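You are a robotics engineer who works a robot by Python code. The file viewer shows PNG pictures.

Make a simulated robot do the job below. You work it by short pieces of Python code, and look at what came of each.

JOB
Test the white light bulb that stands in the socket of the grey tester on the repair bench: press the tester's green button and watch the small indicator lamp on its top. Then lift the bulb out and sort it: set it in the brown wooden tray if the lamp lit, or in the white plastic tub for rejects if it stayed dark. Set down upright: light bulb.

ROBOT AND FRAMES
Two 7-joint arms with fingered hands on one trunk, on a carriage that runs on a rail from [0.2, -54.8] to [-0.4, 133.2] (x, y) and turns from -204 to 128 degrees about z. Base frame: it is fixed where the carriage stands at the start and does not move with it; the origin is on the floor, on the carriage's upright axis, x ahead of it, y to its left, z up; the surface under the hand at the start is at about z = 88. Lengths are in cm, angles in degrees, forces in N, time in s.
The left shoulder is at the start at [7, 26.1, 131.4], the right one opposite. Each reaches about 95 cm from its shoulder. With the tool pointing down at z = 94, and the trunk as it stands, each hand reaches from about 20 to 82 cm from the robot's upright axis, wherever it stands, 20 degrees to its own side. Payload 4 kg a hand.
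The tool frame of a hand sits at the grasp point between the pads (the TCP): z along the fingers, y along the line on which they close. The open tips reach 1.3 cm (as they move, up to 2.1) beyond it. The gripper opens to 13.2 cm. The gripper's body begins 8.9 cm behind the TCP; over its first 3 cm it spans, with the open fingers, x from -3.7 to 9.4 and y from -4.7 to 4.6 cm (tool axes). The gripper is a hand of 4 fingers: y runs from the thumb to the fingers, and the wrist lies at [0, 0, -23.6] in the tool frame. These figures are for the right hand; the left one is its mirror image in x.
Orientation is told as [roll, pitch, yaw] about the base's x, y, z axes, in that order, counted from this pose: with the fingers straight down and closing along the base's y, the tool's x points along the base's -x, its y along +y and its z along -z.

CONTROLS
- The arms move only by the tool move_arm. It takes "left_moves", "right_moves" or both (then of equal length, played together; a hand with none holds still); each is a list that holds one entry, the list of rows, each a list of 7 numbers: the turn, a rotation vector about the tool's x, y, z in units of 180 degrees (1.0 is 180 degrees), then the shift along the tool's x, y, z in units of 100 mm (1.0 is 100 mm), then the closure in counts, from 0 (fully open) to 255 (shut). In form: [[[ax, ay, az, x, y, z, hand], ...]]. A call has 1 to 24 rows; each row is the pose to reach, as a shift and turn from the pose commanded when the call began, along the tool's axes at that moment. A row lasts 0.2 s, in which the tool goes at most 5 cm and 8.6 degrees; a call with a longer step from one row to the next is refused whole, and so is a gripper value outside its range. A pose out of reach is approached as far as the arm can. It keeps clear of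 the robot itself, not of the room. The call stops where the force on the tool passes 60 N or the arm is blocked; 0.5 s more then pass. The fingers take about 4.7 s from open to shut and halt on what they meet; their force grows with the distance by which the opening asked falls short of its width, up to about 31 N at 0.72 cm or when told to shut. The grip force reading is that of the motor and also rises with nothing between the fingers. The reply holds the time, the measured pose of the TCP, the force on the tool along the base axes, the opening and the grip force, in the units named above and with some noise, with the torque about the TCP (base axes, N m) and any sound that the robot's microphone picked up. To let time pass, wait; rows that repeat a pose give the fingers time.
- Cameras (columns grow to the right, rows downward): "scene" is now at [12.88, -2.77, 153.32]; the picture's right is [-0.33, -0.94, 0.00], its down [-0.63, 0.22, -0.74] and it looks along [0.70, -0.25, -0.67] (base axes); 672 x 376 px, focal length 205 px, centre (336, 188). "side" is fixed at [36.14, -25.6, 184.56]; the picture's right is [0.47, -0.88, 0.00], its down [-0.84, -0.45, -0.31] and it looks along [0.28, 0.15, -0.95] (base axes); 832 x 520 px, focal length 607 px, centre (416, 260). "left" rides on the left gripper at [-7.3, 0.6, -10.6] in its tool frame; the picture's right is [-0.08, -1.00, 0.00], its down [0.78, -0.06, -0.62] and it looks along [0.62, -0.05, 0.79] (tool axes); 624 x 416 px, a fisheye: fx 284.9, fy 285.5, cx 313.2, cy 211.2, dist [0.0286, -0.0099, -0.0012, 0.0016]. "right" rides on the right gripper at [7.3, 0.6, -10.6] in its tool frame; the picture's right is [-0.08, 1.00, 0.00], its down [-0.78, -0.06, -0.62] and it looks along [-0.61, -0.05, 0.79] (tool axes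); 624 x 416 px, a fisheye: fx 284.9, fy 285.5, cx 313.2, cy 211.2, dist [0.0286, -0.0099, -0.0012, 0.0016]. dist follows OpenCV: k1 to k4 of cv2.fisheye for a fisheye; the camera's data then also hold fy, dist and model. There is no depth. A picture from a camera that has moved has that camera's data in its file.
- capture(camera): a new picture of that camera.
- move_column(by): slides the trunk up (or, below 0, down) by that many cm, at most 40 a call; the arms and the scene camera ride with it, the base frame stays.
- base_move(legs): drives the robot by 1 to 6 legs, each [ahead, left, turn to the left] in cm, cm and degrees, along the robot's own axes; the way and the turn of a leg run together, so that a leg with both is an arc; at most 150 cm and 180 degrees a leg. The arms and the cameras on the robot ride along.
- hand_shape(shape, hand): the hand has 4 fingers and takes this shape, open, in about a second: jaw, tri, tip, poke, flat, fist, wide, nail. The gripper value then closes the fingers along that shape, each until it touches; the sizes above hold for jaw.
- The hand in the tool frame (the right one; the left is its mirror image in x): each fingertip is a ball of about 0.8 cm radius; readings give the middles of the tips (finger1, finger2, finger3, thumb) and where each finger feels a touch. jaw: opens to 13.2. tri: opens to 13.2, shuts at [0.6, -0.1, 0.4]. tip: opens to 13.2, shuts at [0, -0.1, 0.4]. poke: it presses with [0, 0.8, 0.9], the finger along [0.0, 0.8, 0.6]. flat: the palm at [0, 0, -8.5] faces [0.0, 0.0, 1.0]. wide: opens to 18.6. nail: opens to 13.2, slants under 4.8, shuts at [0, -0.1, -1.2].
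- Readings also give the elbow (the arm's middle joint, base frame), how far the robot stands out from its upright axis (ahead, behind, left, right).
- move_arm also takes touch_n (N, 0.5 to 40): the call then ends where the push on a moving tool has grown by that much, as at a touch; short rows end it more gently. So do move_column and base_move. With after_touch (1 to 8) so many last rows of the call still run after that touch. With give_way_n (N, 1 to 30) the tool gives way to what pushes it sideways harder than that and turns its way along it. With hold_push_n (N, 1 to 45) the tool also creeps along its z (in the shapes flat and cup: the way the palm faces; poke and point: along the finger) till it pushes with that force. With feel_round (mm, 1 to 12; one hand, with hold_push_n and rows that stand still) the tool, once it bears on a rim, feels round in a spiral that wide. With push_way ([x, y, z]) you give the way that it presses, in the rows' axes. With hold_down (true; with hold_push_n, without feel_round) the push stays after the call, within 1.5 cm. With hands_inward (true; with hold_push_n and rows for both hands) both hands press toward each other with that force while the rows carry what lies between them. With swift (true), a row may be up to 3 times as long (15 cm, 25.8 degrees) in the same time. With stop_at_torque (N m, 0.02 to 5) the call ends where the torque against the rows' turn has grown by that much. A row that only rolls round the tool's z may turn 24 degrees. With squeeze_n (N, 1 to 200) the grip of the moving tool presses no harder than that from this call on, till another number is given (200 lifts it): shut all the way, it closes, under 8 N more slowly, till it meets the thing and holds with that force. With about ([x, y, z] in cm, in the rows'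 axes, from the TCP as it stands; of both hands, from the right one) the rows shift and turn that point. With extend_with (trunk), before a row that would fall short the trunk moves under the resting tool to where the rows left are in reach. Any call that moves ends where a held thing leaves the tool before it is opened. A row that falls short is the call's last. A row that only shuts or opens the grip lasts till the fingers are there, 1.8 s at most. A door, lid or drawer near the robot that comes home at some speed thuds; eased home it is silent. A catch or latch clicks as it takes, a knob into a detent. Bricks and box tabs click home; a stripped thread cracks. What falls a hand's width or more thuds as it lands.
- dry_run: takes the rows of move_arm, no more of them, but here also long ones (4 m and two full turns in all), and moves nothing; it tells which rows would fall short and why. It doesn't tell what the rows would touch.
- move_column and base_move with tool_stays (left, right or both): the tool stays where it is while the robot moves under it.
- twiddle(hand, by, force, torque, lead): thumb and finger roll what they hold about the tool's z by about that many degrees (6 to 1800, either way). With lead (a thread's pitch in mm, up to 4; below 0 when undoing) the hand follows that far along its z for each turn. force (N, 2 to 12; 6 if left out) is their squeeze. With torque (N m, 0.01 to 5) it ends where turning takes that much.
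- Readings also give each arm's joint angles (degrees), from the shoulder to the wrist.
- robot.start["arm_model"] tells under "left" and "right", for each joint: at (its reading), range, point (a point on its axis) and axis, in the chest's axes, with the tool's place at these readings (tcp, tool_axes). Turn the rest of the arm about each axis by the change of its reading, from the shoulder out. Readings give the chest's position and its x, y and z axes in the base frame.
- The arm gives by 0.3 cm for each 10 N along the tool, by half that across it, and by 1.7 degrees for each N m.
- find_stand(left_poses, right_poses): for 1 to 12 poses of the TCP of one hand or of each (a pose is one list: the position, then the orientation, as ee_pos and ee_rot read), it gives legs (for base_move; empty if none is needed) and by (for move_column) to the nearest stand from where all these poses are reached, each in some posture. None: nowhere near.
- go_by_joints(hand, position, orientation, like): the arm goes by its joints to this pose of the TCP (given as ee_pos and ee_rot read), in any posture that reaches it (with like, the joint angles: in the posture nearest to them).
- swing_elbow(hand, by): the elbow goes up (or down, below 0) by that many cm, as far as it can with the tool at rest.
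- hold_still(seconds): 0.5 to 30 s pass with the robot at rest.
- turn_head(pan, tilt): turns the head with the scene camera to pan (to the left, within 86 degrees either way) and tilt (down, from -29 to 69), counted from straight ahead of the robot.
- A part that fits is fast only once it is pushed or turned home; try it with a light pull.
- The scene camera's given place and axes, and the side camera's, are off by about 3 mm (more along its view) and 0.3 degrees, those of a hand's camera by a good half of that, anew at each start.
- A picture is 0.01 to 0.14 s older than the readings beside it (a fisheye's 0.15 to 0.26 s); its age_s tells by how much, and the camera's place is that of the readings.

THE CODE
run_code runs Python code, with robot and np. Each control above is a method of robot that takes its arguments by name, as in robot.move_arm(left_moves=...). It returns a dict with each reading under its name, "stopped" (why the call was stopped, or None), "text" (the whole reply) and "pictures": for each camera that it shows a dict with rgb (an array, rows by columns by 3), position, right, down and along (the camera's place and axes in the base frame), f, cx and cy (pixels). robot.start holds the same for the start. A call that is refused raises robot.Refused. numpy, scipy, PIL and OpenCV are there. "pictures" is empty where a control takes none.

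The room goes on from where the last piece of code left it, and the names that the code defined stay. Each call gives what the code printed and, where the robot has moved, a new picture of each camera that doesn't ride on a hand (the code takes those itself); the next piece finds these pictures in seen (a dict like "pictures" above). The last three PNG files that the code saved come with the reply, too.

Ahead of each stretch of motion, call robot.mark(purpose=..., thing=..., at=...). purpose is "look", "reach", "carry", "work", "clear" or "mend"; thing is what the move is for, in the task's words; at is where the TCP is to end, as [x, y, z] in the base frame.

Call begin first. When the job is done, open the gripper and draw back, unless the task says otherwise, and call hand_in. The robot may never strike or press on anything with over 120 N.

Request:
begin()

```text
The code runs in /workdir/runs/start0.
t: 0.0
left_ee_pos: [56.25, 6.16, 119.45]
left_ee_rot: [0.0, -0.1, 0.0]
left_wrist_force: [0.5, 0.1, 0.3]
left_moment: [-0.02, -0.03, 0.02]
left_opening: 13.17
left_finger_force: 0.0
left_shape: jaw
left_fingertips: [[-2.29, 7.36, 0.55], [-0.05, 7.39, 0.53], [2.27, 7.36, 0.46], [-0.04, -7.65, 0.45]]
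left_joint angles: [93.6, 18.8, -76.3, 78.1, -89.7, 105.3, -30.2]
left_elbow: [43.04, 35.32, 134.49]
right_ee_pos: [51.76, -42.52, 120.06]
right_ee_rot: [-0.1, 0.1, 0.0]
right_wrist_force: [-0.1, -0.2, -0.3]
right_moment: [-0.02, 0.03, -0.01]
right_opening: 13.16
right_finger_force: 0.1
right_shape: jaw
right_fingertips: [[2.34, 7.38, 0.55], [0.06, 7.42, 0.47], [-2.3, 7.41, 0.49], [-0.02, -7.52, 0.42]]
right_joint angles: [-23.7, 143.7, -1.5, 95.4, -37.4, 61.1, 92.3]
right_elbow: [21.76, -48.37, 157.73]
trunk travel left (down, up): [-79.1, 14.9]
robot x, y, heading: [-0.26, 0.17, 0.1]
stands out: [67.0, 21.8, 154.2, 75.8]
chest position: [0.0, 0.04, 131.36]
chest axes: [[1.0, 0.0, 0.0], [0.0, 1.0, 0.0], [0.0, 0.0, 1.0]]
head pan, tilt: [-19.4, 42.1]
at 0 s; pictures: scene, side
```

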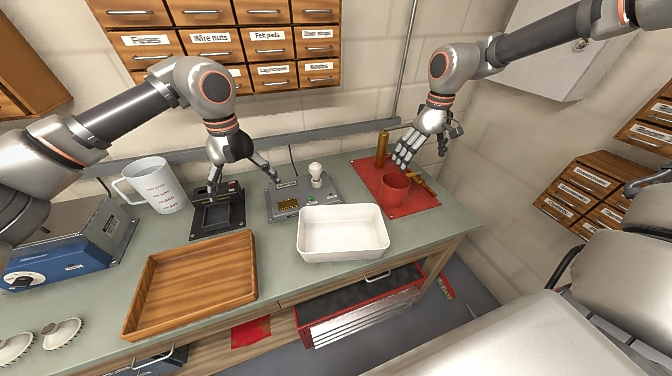

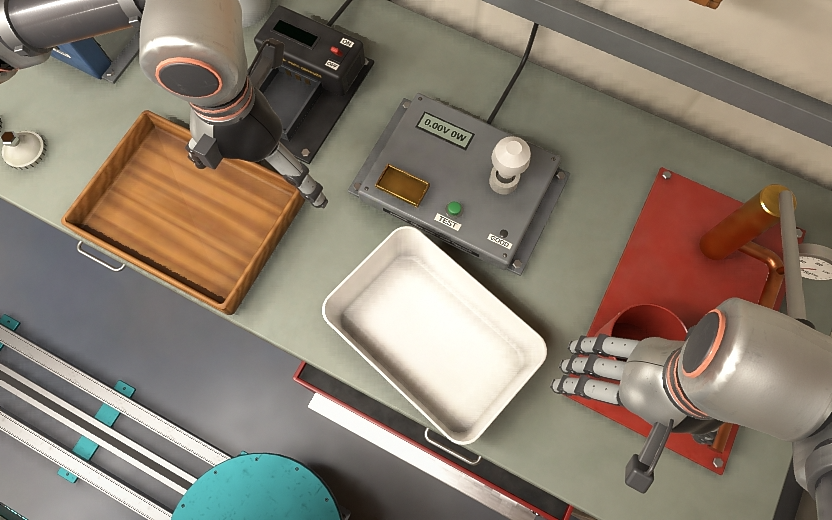

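```python
from PIL import Image
import cv2
print(robot.start.keys())
P=robot.start['pictures']
for k,v in P.items():
    print(k,{a:b for a,b in v.items() if a!='rgb'})
def crop(p,box,s,name):
    im=Image.fromarray(np.asarray(p['rgb']).astype(np.uint8)).crop(box)
    im=im.resize((im.width*s,im.height*s),Image.BICUBIC); im.save(name)
crop(P['side'],(340,80,590,290),5,'a.png')
crop(P['scene'],(250,145,400,275),8,'b.png')
L=robot.capture(camera='left'); R=robot.capture(camera='right')
print(L.keys())
Image.fromarray(np.vstack([L['pictures']['left']['rgb'],R['pictures']['right']['rgb']])).save('c.png')
print({a:b for a,b in R['pictures']['right'].items() if a!='rgb'})
print(robot.start['arm_model'])
```

```text
dict_keys(['stopped', 'text', 't', 'left_ee_pos', 'left_ee_rot', 'left_wrist_force', 'left_moment', 'left_opening', 'left_finger_force', 'left_shape', 'left_fingertips', 'left_joint angles', 'left_elbow', 'right_ee_pos', 'right_ee_rot', 'right_wrist_force', 'right_moment', 'right_opening', 'right_finger_force', 'right_shape', 'right_fingertips', 'right_joint angles', 'right_elbow', 'trunk travel left (down, up)', 'robot x, y, heading', 'stands out', 'chest position', 'chest axes', 'head pan, tilt', 'pictures', 'arm_model'])
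scene {'position': array([ 12.88,  -2.77, 153.32]), 'right': array([-0.332 , -0.9433,  0.    ]), 'down': array([-0.6324,  0.2226, -0.742 ]), 'along': array([ 0.6999, -0.2464, -0.6704]), 'f': 205.2, 'cx': 336.0, 'cy': 188.0, 'age_s': 0.04}
right {'position': array([ 44.63, -41.8 , 130.8 ]), 'right': array([7.74e-02, 9.97e-01, 4.00e-04]), 'down': array([ 0.7843, -0.061 ,  0.6173]), 'along': array([ 0.6154, -0.0475, -0.7867]), 'f': 284.9, 'cx': 313.2, 'cy': 211.2, 'fy': 285.5, 'dist': array([ 0.0286, -0.0099, -0.0012,  0.0016]), 'model': 'fisheye', 'age_s': 0.238}
left {'position': array([ 63.55,   6.5 , 130.23]), 'right': array([ 0.0791, -0.9969, -0.0018]), 'down': array([-0.7859, -0.0635,  0.6151]), 'along': array([-0.6134, -0.0473, -0.7884]), 'f': 284.9, 'cx': 313.2, 'cy': 211.2, 'fy': 285.5, 'dist': array([ 0.0286, -0.0099, -0.0012,  0.0016]), 'model': 'fisheye', 'age_s': 0.189}
side {'position': array([ 36.14, -25.6 , 184.56]), 'right': array([ 0.4687, -0.8834,  0.    ]), 'down': array([-0.8387, -0.445 , -0.3138]), 'along': array([ 0.2772,  0.1471, -0.9495]), 'f': 607.0, 'cx': 416.0, 'cy': 260.0, 'age_s': 0.034}
dict_keys(['stopped', 'text', 'taken', 'pictures'])
{'position': array([ 44.63, -41.8 , 130.8 ]), 'right': array([7.74e-02, 9.97e-01, 4.00e-04]), 'down': array([ 0.7843, -0.061 ,  0.6173]), 'along': array([ 0.6154, -0.0475, -0.7867]), 'f': 284.9, 'cx': 313.2, 'cy': 211.2, 'fy': 285.5, 'dist': array([ 0.0286, -0.0099, -0.0012,  0.0016]), 'model': 'fisheye', 'age_s': 0.238}
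{'left': {'at': [93.61, 18.84, -76.28, 78.15, -89.73, 105.26, -30.24], 'range': [[-66.0, 170.0], [-23.0, 147.0], [-147.0, 147.0], [2.0, 144.0], [-164.0, 164.0], [-115.0, 115.0], [-172.0, 172.0]], 'point': [[7.0, 18.79, 0.0], [7.0, 26.1, 0.0], [17.56, 29.71, 0.67], [43.13, 35.25, 3.03], [50.97, 28.02, 5.83], [56.29, 6.03, 11.74], [56.29, 6.03, 6.24]], 'axis': [[0.0, -1.0, 0.0], [-0.063, 0.0, 0.998], [-0.9446, -0.3229, -0.0596], [0.1377, -0.2245, -0.9647], [-0.4857, 0.8335, -0.2633], [0.8639, 0.5037, 0.0011], [-0.001, -0.0004, 1.0]], 'slides': [False, False, False, False, False, False, False], 'tcp': [56.31, 6.04, -11.9], 'tool_axes': [[-1.0, -0.0002, -0.001], [-0.0002, 1.0, 0.0004], [0.001, 0.0004, -1.0]]}, 'right': {'at': [-23.68, 143.68, -1.51, 95.38, -37.39, 61.11, 92.26], 'range': [[-66.0, 170.0], [-23.0, 147.0], [-147.0, 147.0], [2.0, 144.0], [-164.0, 164.0], [-115.0, 115.0], [-172.0, 172.0]], 'point': [[7.0, -18.8, 0.0], [7.0, -26.11, 0.0], [10.62, -32.73, 8.25], [21.91, -48.24, 26.19], [32.43, -49.73, 23.26], [51.83, -42.49, 12.41], [51.83, -42.49, 6.91]], 'axis': [[0.0, -1.0, 0.0], [-0.9158, 0.0, 0.4016], [0.3236, -0.5923, 0.7379], [0.2619, 0.8055, 0.5316], [0.8749, 0.0344, -0.4831], [-0.0392, 0.9992, 0.0], [0.0, 0.0, -1.0]], 'slides': [False, False, False, False, False, False, False], 'tcp': [51.84, -42.49, -11.23], 'tool_axes': [[-1.0, 0.0001, 0.0], [0.0001, 1.0, 0.0], [0.0, 0.0, -1.0]]}}
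at 0 s; pictures: a.png, b.png, c.png
```

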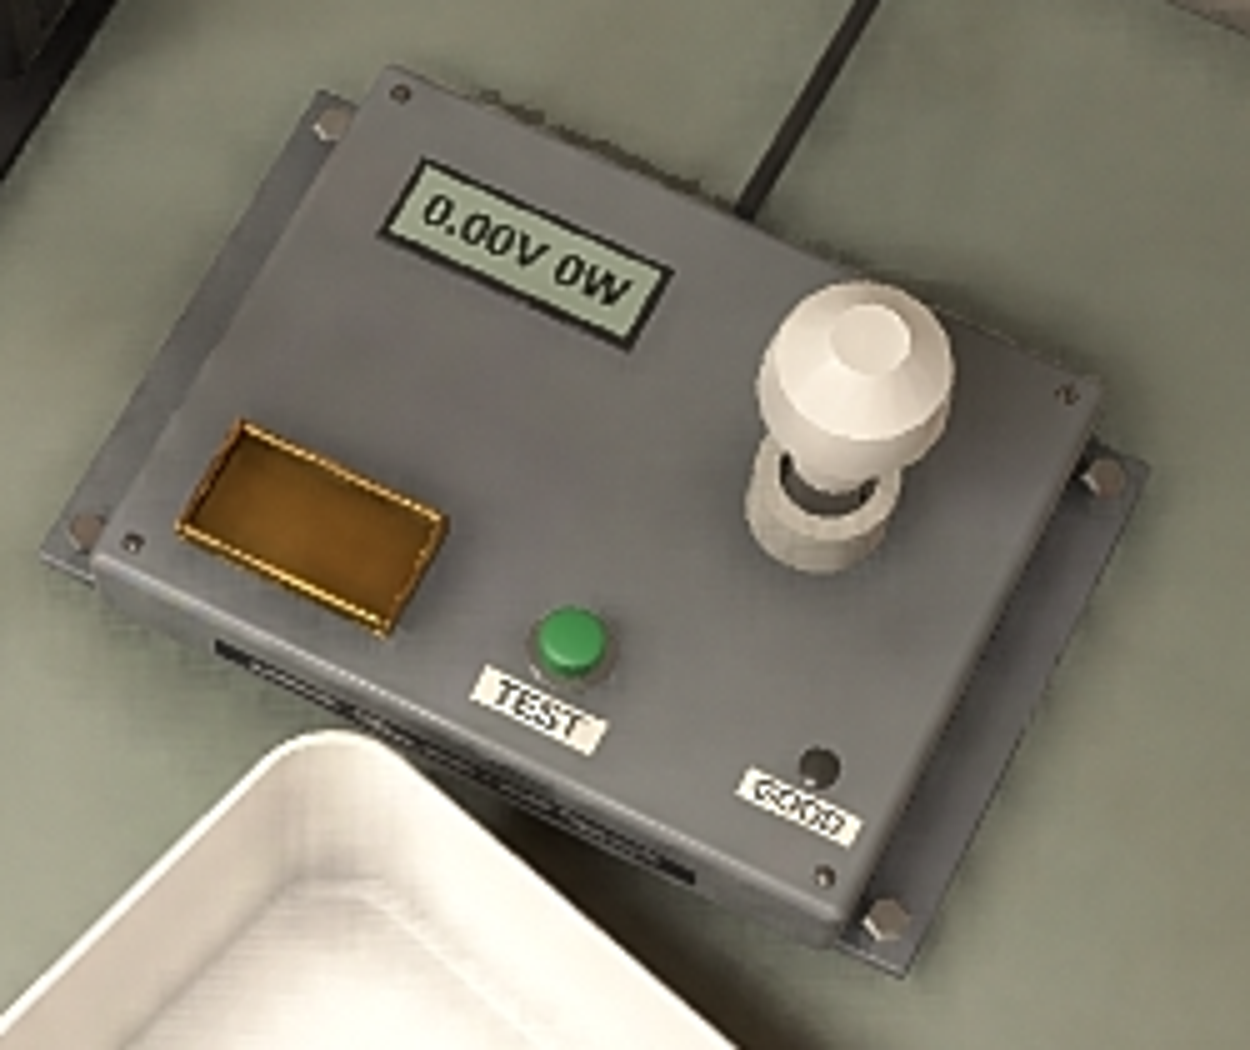

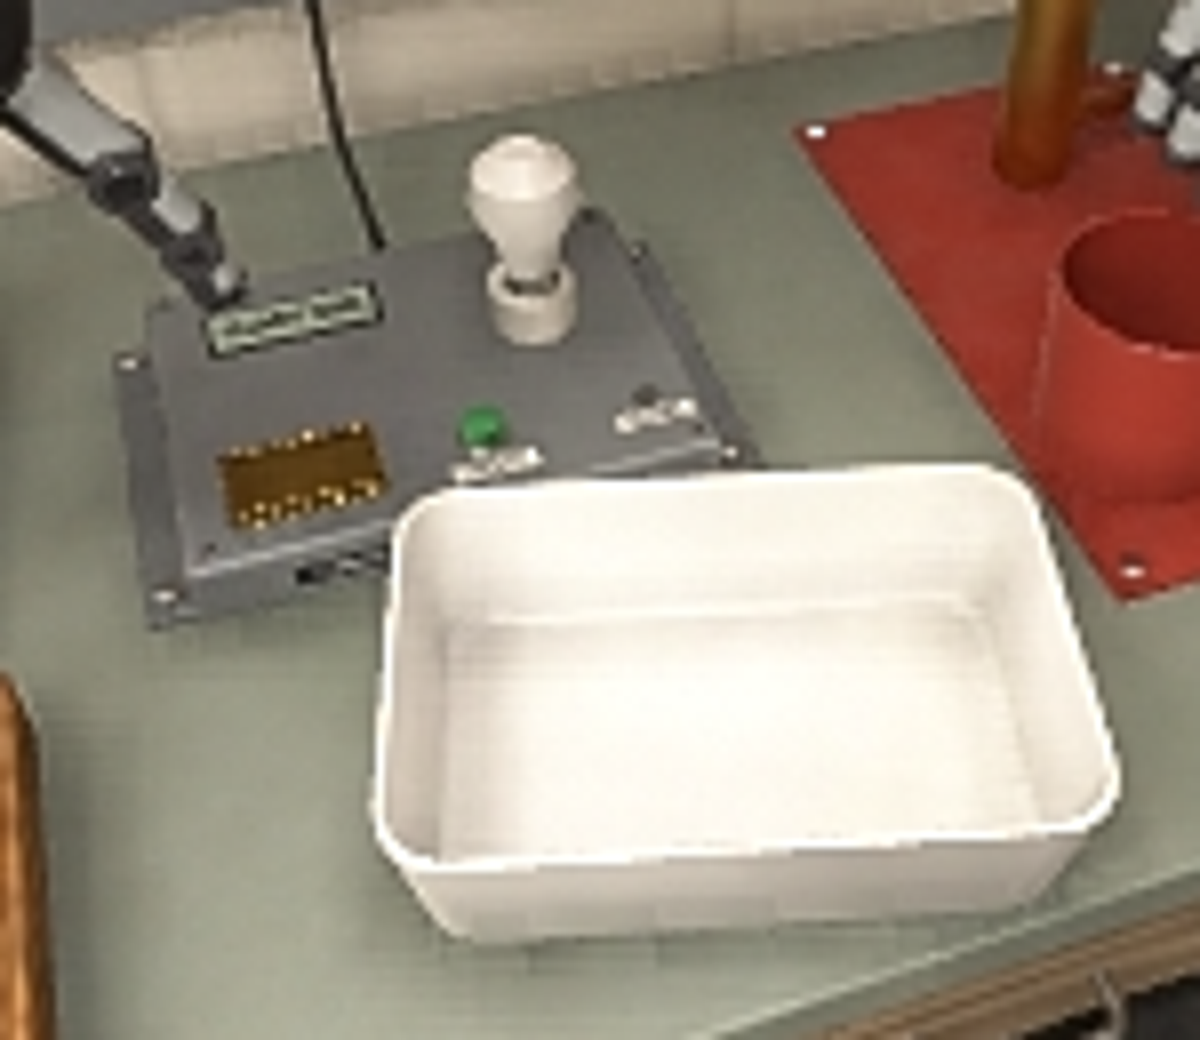

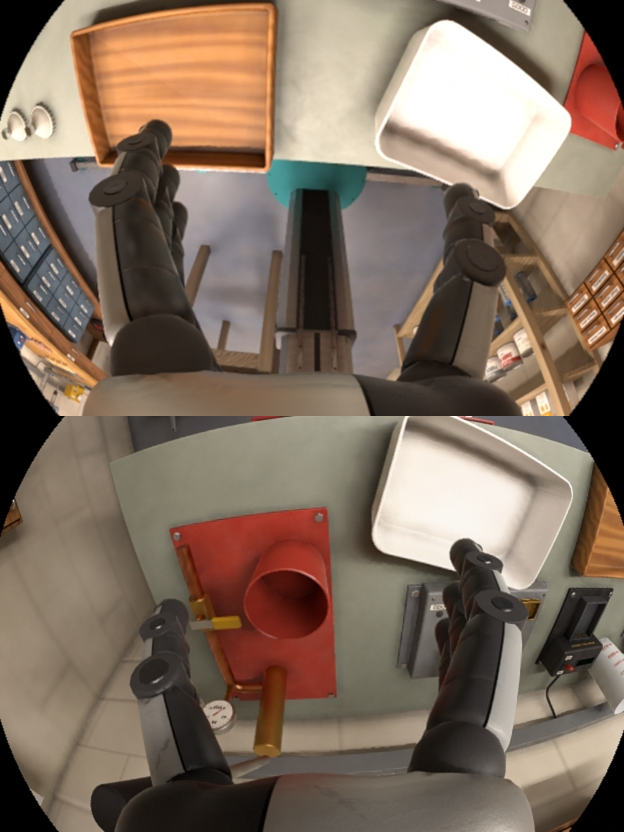

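```python
def ray(p,u,v):
    if p.get('model')=='fisheye':
        K=np.array([[p['f'],0,p['cx']],[0,p['fy'],p['cy']],[0,0,1]])
        x,y=cv2.fisheye.undistortPoints(np.array([[[u,v]]],float),K,np.array(p['dist'],float))[0,0]
    else:
        x,y=(u-p['cx'])/p['f'],(v-p['cy'])/p['f']
    d=np.array(p['along'])+x*np.array(p['right'])+y*np.array(p['down'])
    return np.array(p['position'],float),d/np.linalg.norm(d)
def tri(*rs):
    A=np.zeros((3,3));b=np.zeros(3)
    for o,d in rs:
        M=np.eye(3)-np.outer(d,d);A+=M;b+=M@o
    x=np.linalg.solve(A,b)
    return x.round(2),[round(float(np.linalg.norm(np.cross(x-o,d))),2) for o,d in rs]
def onz(p,u,v,z):
    o,d=ray(p,u,v);return (o+d*(z-o[2])/d[2]).round(2)
def proj(p,X):
    d=np.array(X,float)-p['position'];c=np.array([d@p['right'],d@p['down'],d@p['along']])
    if p.get('model')=='fisheye':
        r=np.hypot(c[0],c[1]);th=np.arctan2(r,c[2]);k=p['dist'];td=th*(1+k[0]*th**2+k[1]*th**4+k[2]*th**6+k[3]*th**8)
        return np.array([p['cx']+p['f']*td*c[0]/r,p['cy']+p['fy']*td*c[1]/r])
    return np.array([p['cx']+p['f']*c[0]/c[2],p['cy']+p['f']*c[1]/c[2]])
S,C=P['side'],P['scene']
sa=lambda X,Y:(340+X/5,80+Y/5); sb=lambda X,Y:(250+X/8,145+Y/8)
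for n,a,b in [('button',(572,637),(483,422)),('lamp',(820,767),(647,393)),('bulbtop',(870,338),(522,148)),('screwFL',(133,543),(207,548)),('screwFR',(824,876),(697,432)),('boltFL',(87,530),(166,597)),('boltFR',(886,918),(728,452)),('boltBL',(331,124),(127,362)),('boltBR',(1103,478),(637,252)),('dispTR',(673,270),(372,286)),('dispBL',(380,235),(214,358)),('socket top',(826,470),(531,278)),('bulb wide',(857,365),(524,175))]:
    print(n,tri(ray(S,*sa(*a)),ray(C,*sb(*b))))
crop(S,(300,205,570,465),4,'a.png')
crop(S,(40,90,340,330),4,'b.png')
crop(C,(100,215,290,355),6,'c.png')
```

```text
button (array([ 73.78, -12.79,  92.97]), [0.09, 0.09])
lamp (array([ 73.84, -21.84,  92.11]), [0.05, 0.05])
bulbtop (array([ 82.23, -17.84, 103.54]), [0.16, 0.16])
screwFL (array([70.25,  1.81, 92.43]), [0.02, 0.02])
screwFR (array([ 70.71, -23.56,  91.54]), [0.07, 0.07])
boltFL (array([71.3 ,  4.53, 88.6 ]), [0.06, 0.06])
boltFR (array([ 71.62, -25.84,  88.3 ]), [0.05, 0.05])
boltBL (array([89.39,  4.67, 88.94]), [0.0, 0.0])
boltBR (array([ 89.2 , -25.99,  89.15]), [0.28, 0.28])
dispTR (array([88.15, -9.58, 91.76]), [0.17, 0.17])
dispBL (array([84.39, -0.11, 92.2 ]), [0.16, 0.16])
socket top (array([ 82.17, -17.75,  94.78]), [0.14, 0.14])
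bulb wide (array([ 82.1 , -17.76, 101.93]), [0.2, 0.2])
at 0 s; pictures: a.png, b.png, c.png
```

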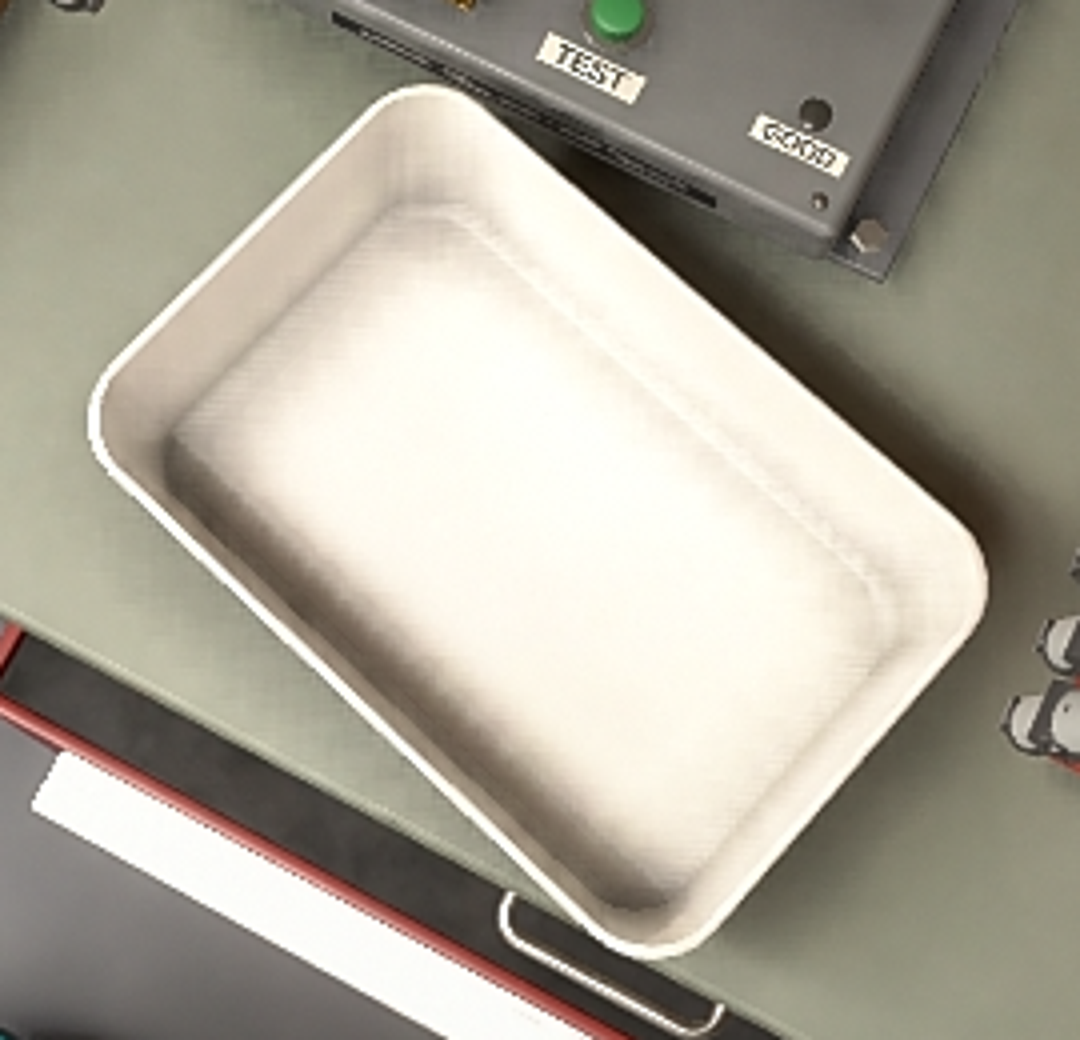

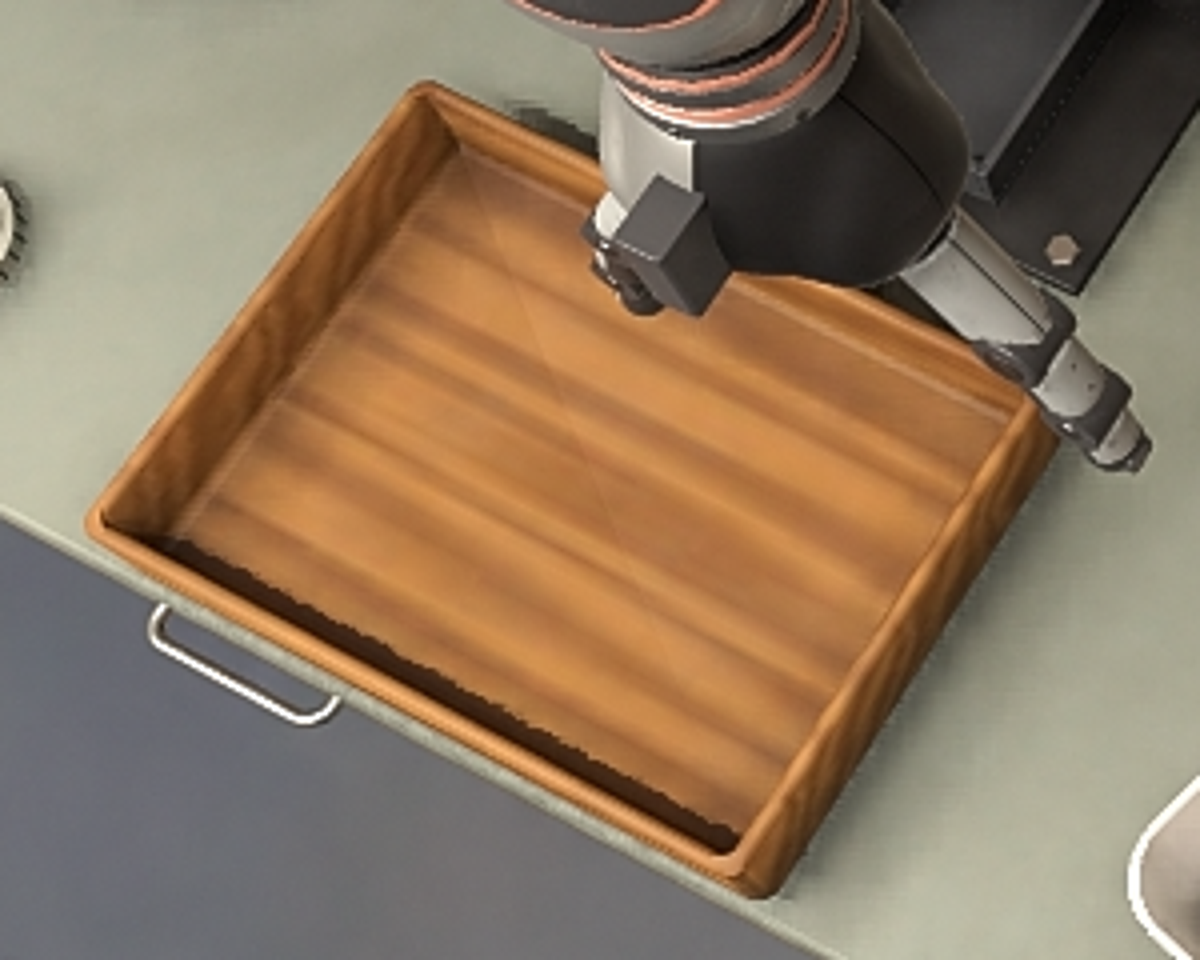

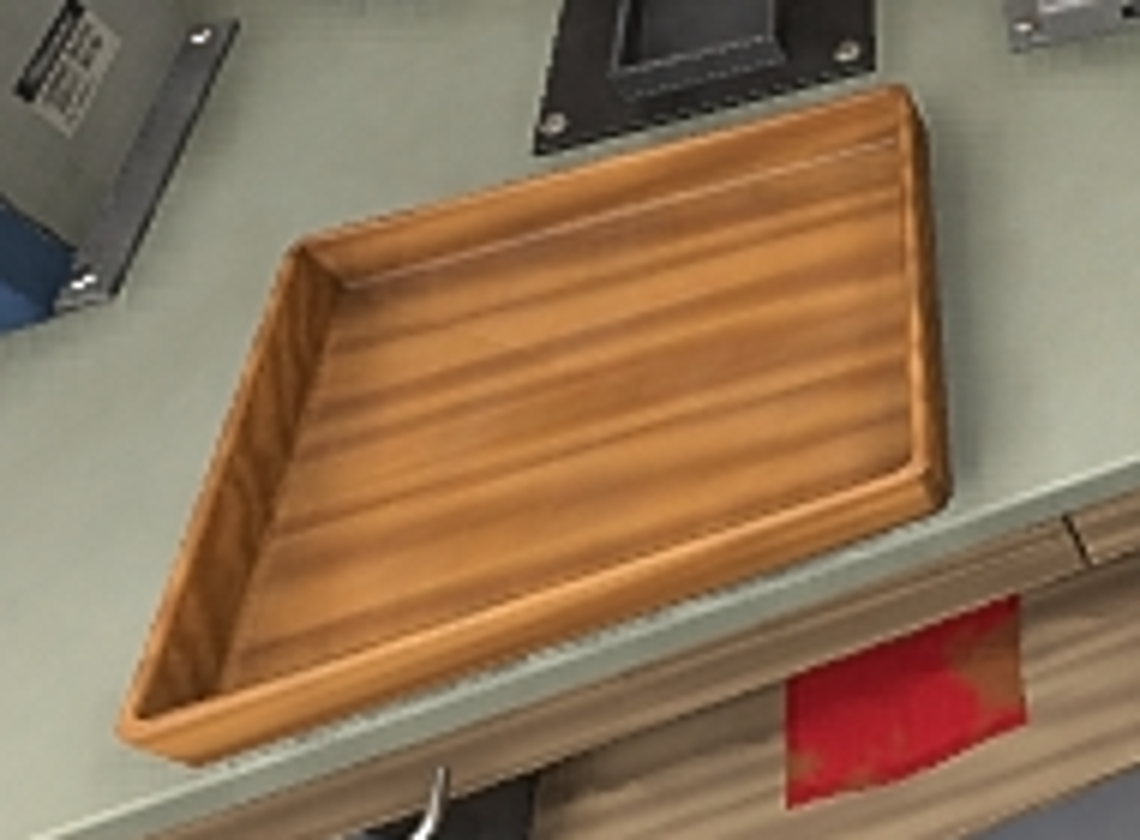

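```python
t1=lambda X,Y:(300+X/4,205+Y/4); t2=lambda X,Y:(40+X/4,90+Y/4); t3=lambda X,Y:(100+X/6,215+Y/6)
for n,a,b in [('tubBL',(428,88),(415,503)),('tubFL',(93,425),(392,850)),('tubFR',(655,953),(1104,813)),('tubBR',(987,585),(1015,475))]:
    print(n,tri(ray(S,*t1(*a)),ray(C,*sb(*b))))
for n,a,b in [('trayBL',(425,88),(298,243)),('trayFL',(95,525),(127,728)),('trayFR',(738,868),(922,475)),('trayfloorBL',(460,143),(345,287))]:
    print(n,tri(ray(S,*t2(*a)),ray(C,*t3(*b))))
print(onz(C,*t3(900,92),93))
# average several frames for less grain
def avg(cam,n=6):
    ps=[robot.capture(camera=cam)['pictures'][cam] for _ in range(n)]
    p=dict(ps[-1]);p['rgb']=np.mean([q['rgb'].astype(float) for q in ps],0).round().astype(np.uint8);return p
S2=avg('side');C2=avg('scene')
crop(S2,(475,125,545,205),14,'a.png')
crop(C2,(298,155,334,195),28,'b.png')
crop(C2,(180,30,460,230),4,'c.png')
```

```text
tubBL (array([66.07, -8.07, 96.34]), [0.1, 0.1])
tubFL (array([48.37, -3.41, 96.65]), [0.18, 0.18])
tubFR (array([ 41.35, -30.42,  95.54]), [0.03, 0.03])
tubBR (array([ 58.48, -35.34,  96.28]), [0.01, 0.01])
trayBL (array([64.57, 41.78, 93.75]), [0.03, 0.03])
trayFL (array([41.86, 41.48, 94.05]), [0.05, 0.05])
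trayFR (array([42.26, 11.58, 92.08]), [0.01, 0.01])
trayfloorBL (array([64.31, 41.78, 89.54]), [0.11, 0.11])
[64.78 11.5  93.  ]
at 0 s; pictures: a.png, b.png, c.png
```

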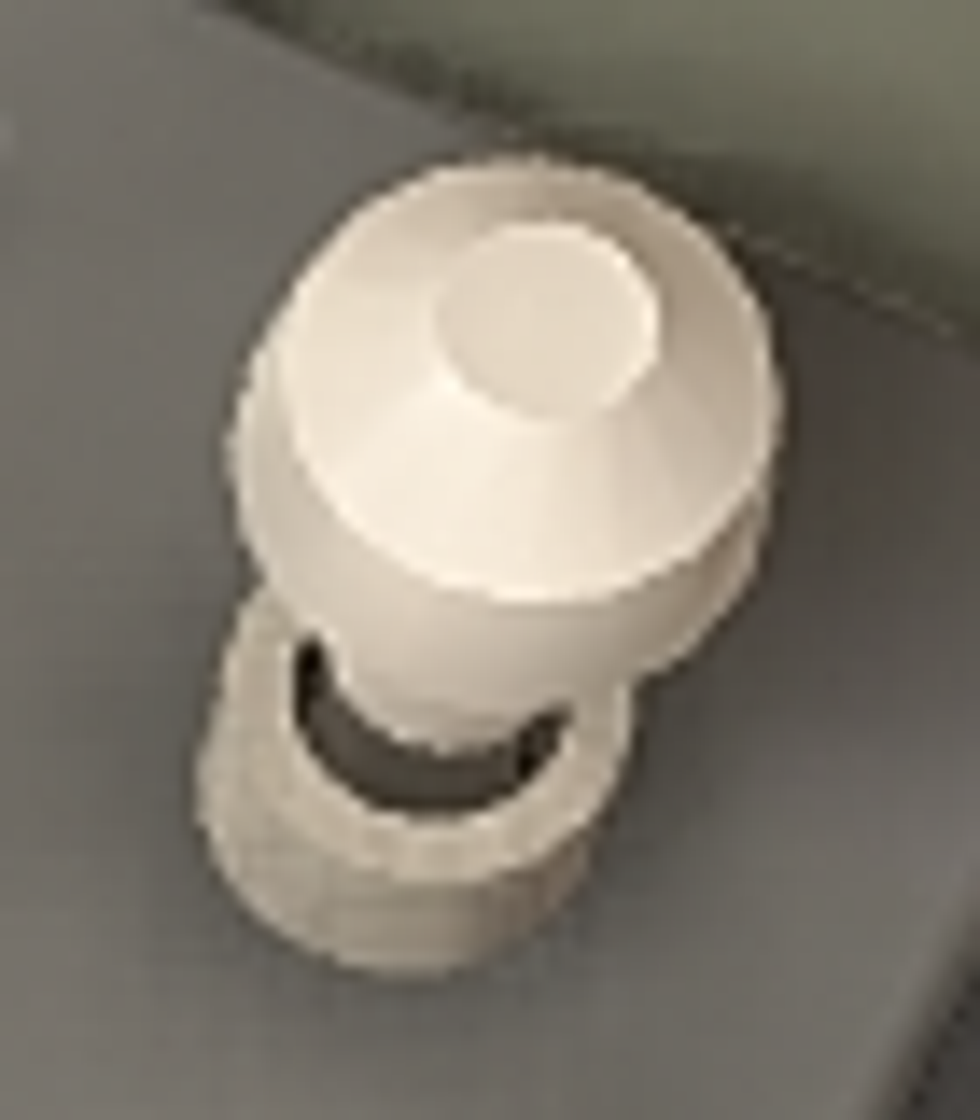

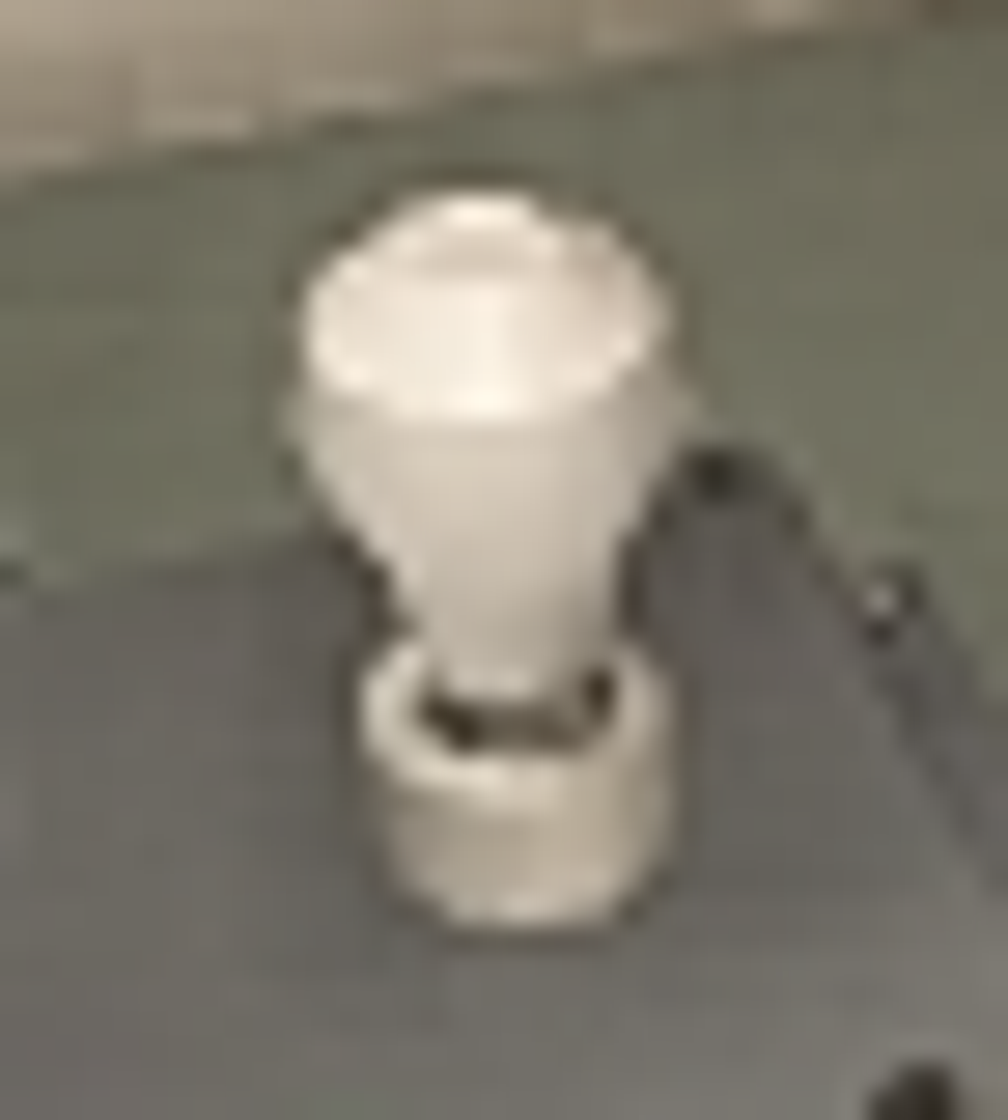

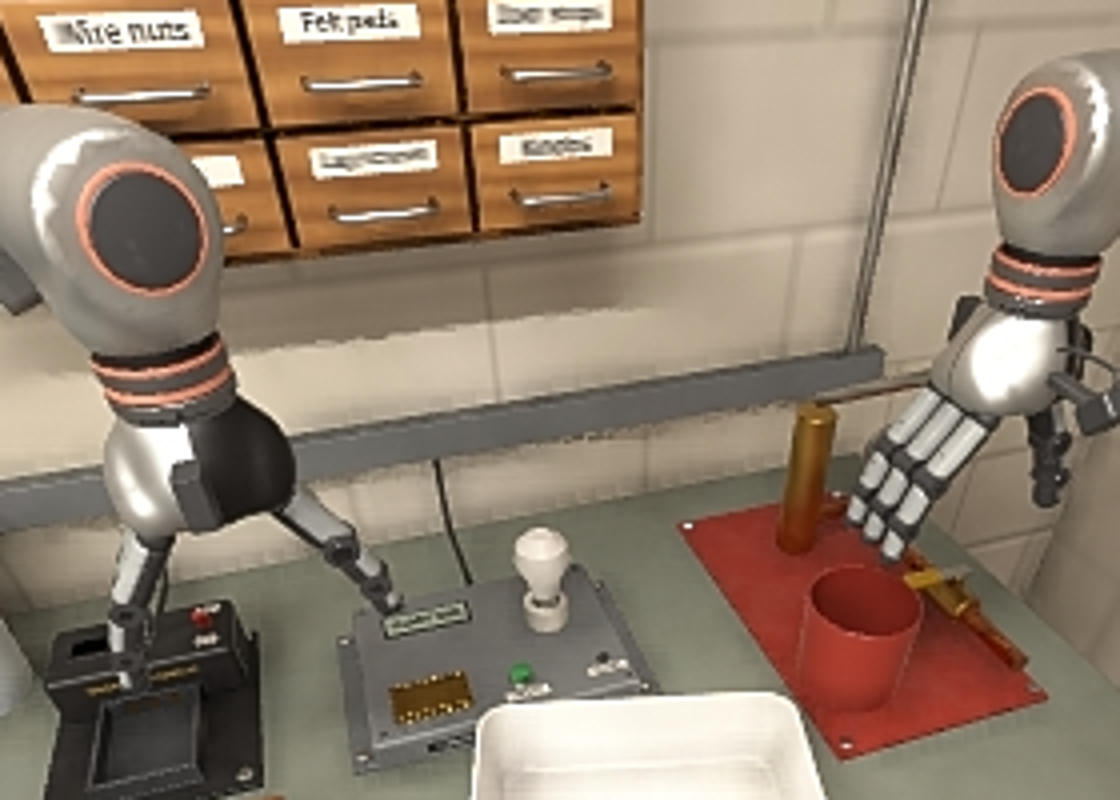

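```python
crop(S2,(660,0,760,50),10,'a.png')
u1=lambda X,Y:(475+X/14,125+Y/14); u2=lambda X,Y:(298+X/28,155+Y/28); u3=lambda X,Y:(180+X/4,30+Y/4)
print('top',tri(ray(S,*u1(548,320)),ray(C,*u2(480,236))))
print('ring',tri(ray(S,*u1(532,378)),ray(C,*u2(484,315))))
print('sock',tri(ray(S,*u1(430,695)),ray(C,*u2(516,693))))
print('cab',tri(ray(S,716,8),ray(C,*u3(638,222))))
print('wall',onz(S,530,60,88),onz(C,*u3(700,482),88))
from PIL import ImageDraw
def overlay(p,box,s,curves,name):
    im=Image.fromarray(np.asarray(p['rgb']).astype(np.uint8)).crop(box)
    im=im.resize((im.width*s,im.height*s),Image.BICUBIC);d=ImageDraw.Draw(im)
    for c in curves:
        pts=[tuple((proj(p,X)-np.array(box[:2]))*s) for X in c]
        d.line(pts,fill=(255,0,0),width=1)
    im.save(name)
def circ(x,y,z,r):
    return [[x+r*np.cos(a),y+r*np.sin(a),z] for a in np.linspace(0,2*np.pi,50)]
bx,by=82.2,-17.8
cs=[circ(bx,by,z,r) for z,r in [(103.5,1.2),(102.1,2.7),(100,3.0),(95.5,1.55),(94.8,2.35),(92,2.35)]]
overlay(S2,(475,125,545,205),14,cs,'b.png');overlay(C2,(298,155,334,195),28,cs,'c.png')
```

```text
top (array([ 82.22, -17.84, 103.57]), [0.11, 0.11])
ring (array([ 82.38, -17.84, 102.01]), [0.11, 0.11])
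sock (array([ 82.16, -17.83,  94.75]), [0.08, 0.08])
cab (array([ 93.93, -32.71, 129.29]), [0.05, 0.05])
wall [109.36 -11.01  88.  ] [108.73 -48.5   88.  ]
at 0 s; pictures: a.png, b.png, c.png
```

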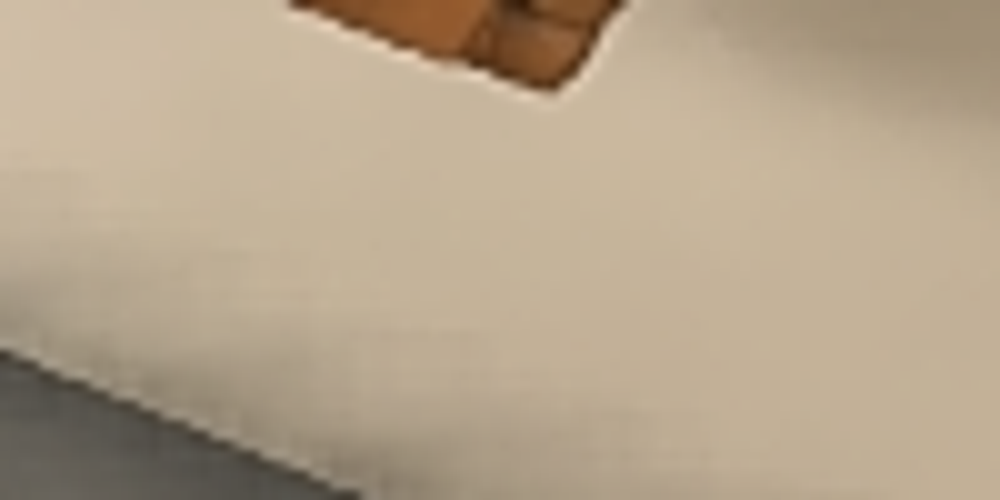

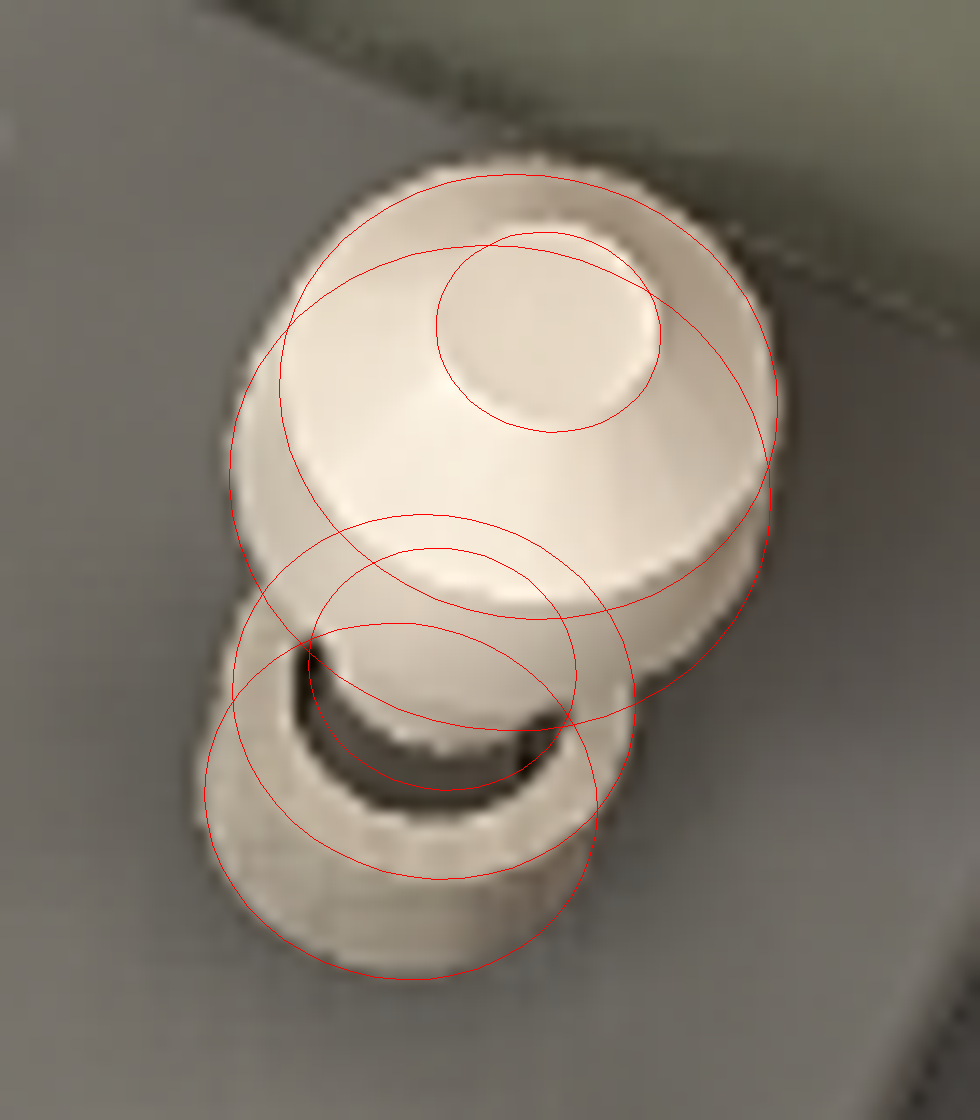

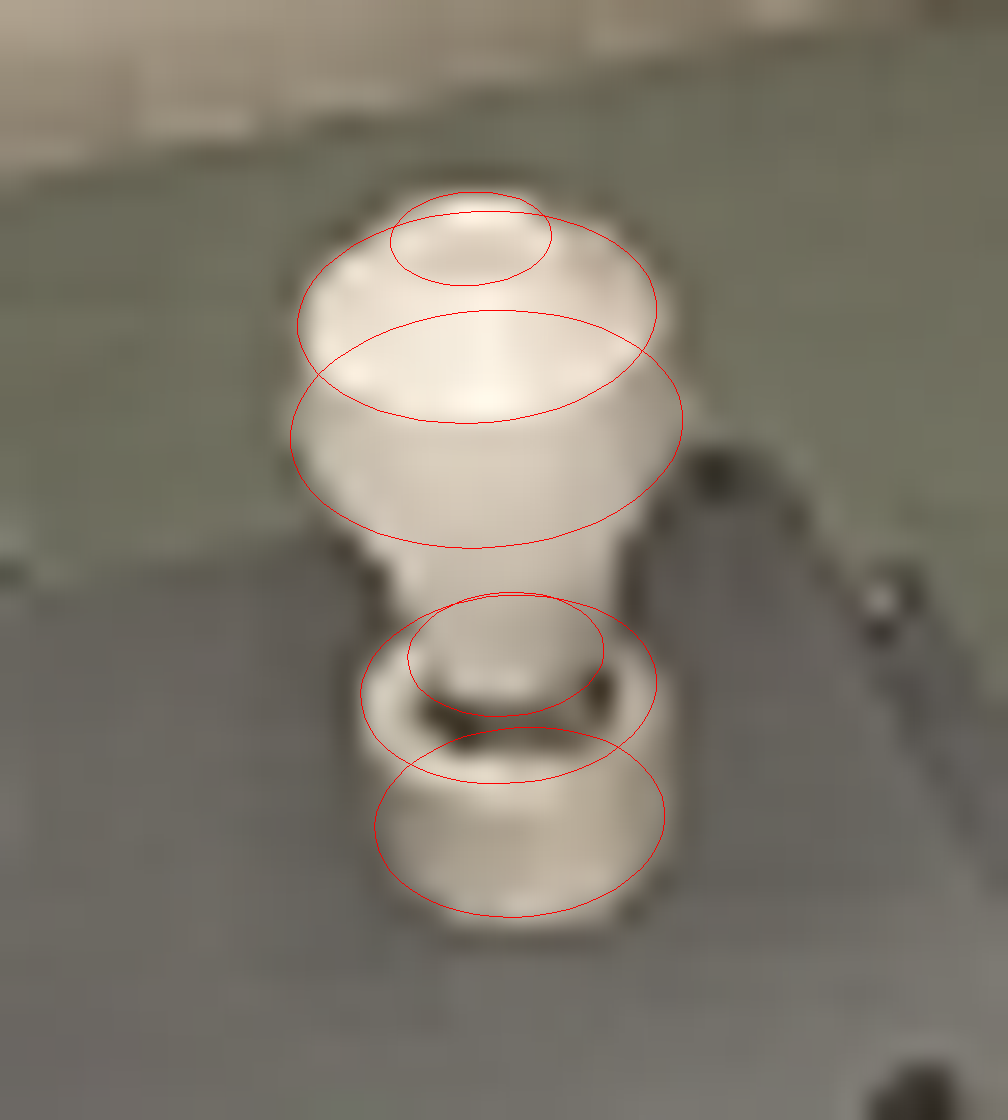

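```python
from scipy.spatial.transform import Rotation as Rot, Slerp
R0=np.diag([-1.,1,-1])
def RM(rpy): return Rot.from_euler('xyz',rpy,degrees=True).as_matrix()@R0
def row(p0,Ra,p,Rb,g):
    return list(map(float,Rot.from_matrix(Ra.T@Rb).as_rotvec()/np.pi))+list(map(float,Ra.T@(np.array(p,float)-p0)/10))+[float(g)]
p0=np.array(robot.start['right_ee_pos']);Ra=RM(robot.start['right_ee_rot'])
for pit in (-10,-15,-20,-25):
    poses=[([73.5,-13.6,100],[0,pit,0]),([73.5,-13.6,93.8],[0,pit,0]),([78,-17.8,110],[0,pit,0]),([82.2,-17.8,101.5],[0,pit,0]),([82.2,-17.8,107],[0,pit,0]),([54,-19,110],[0,pit,0]),([54,-19,97.5],[0,pit,0])]
    r=robot.dry_run(right_moves=[[row(p0,Ra,p,RM(o),0) for p,o in poses]])
    print(pit,r['text'])
```

```text
-10 right hand would fall short: row 1, 2, 3, 4, 5, 6, 7 (row 1: joint 1, 2 at its end (1 is at the shoulder); short by 16.5 cm and 4.0 degrees; another posture of the arm reaches the last pose; with extend_with the robot looks for a place from which the rows are in reach)
right fingertips at the last pose, as now bent (base frame): [[51.9, -11.5, 96.8], [54.2, -11.5, 97.2], [56.5, -11.5, 97.6], [54.2, -26.4, 97.3]]
-15 right hand would fall short: row 1, 2, 3, 4, 5, 6, 7 (row 1: joint 1, 2 at its end (1 is at the shoulder); short by 15.6 cm and 6.0 degrees; another posture of the arm reaches the last pose; with extend_with the robot looks for a place from which the rows are in reach)
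right fingertips at the last pose, as now bent (base frame): [[52.0, -11.5, 96.6], [54.2, -11.5, 97.2], [56.5, -11.5, 97.8], [54.2, -26.4, 97.3]]
-20 right hand would fall short: row 1, 2, 3, 4, 5, 6, 7 (row 1: joint 1, 2 at its end (1 is at the shoulder); short by 14.6 cm and 7.0 degrees; another posture of the arm reaches the last pose; with extend_with the robot looks for a place from which the rows are in reach)
right fingertips at the last pose, as now bent (base frame): [[52.1, -11.5, 96.4], [54.3, -11.5, 97.2], [56.5, -11.5, 98.0], [54.3, -26.4, 97.3]]
-25 right hand would fall short: row 1, 2, 3, 4, 5, 6, 7 (row 1: joint 1, 2 at its end (1 is at the shoulder); short by 13.8 cm and 9.0 degrees; another posture of the arm reaches the last pose; with extend_with the robot looks for a place from which the rows are in reach)
right fingertips at the last pose, as now bent (base frame): [[52.2, -11.5, 96.3], [54.3, -11.5, 97.2], [56.4, -11.5, 98.2], [54.3, -26.4, 97.3]]
at 0 s; pictures: scene, side
```

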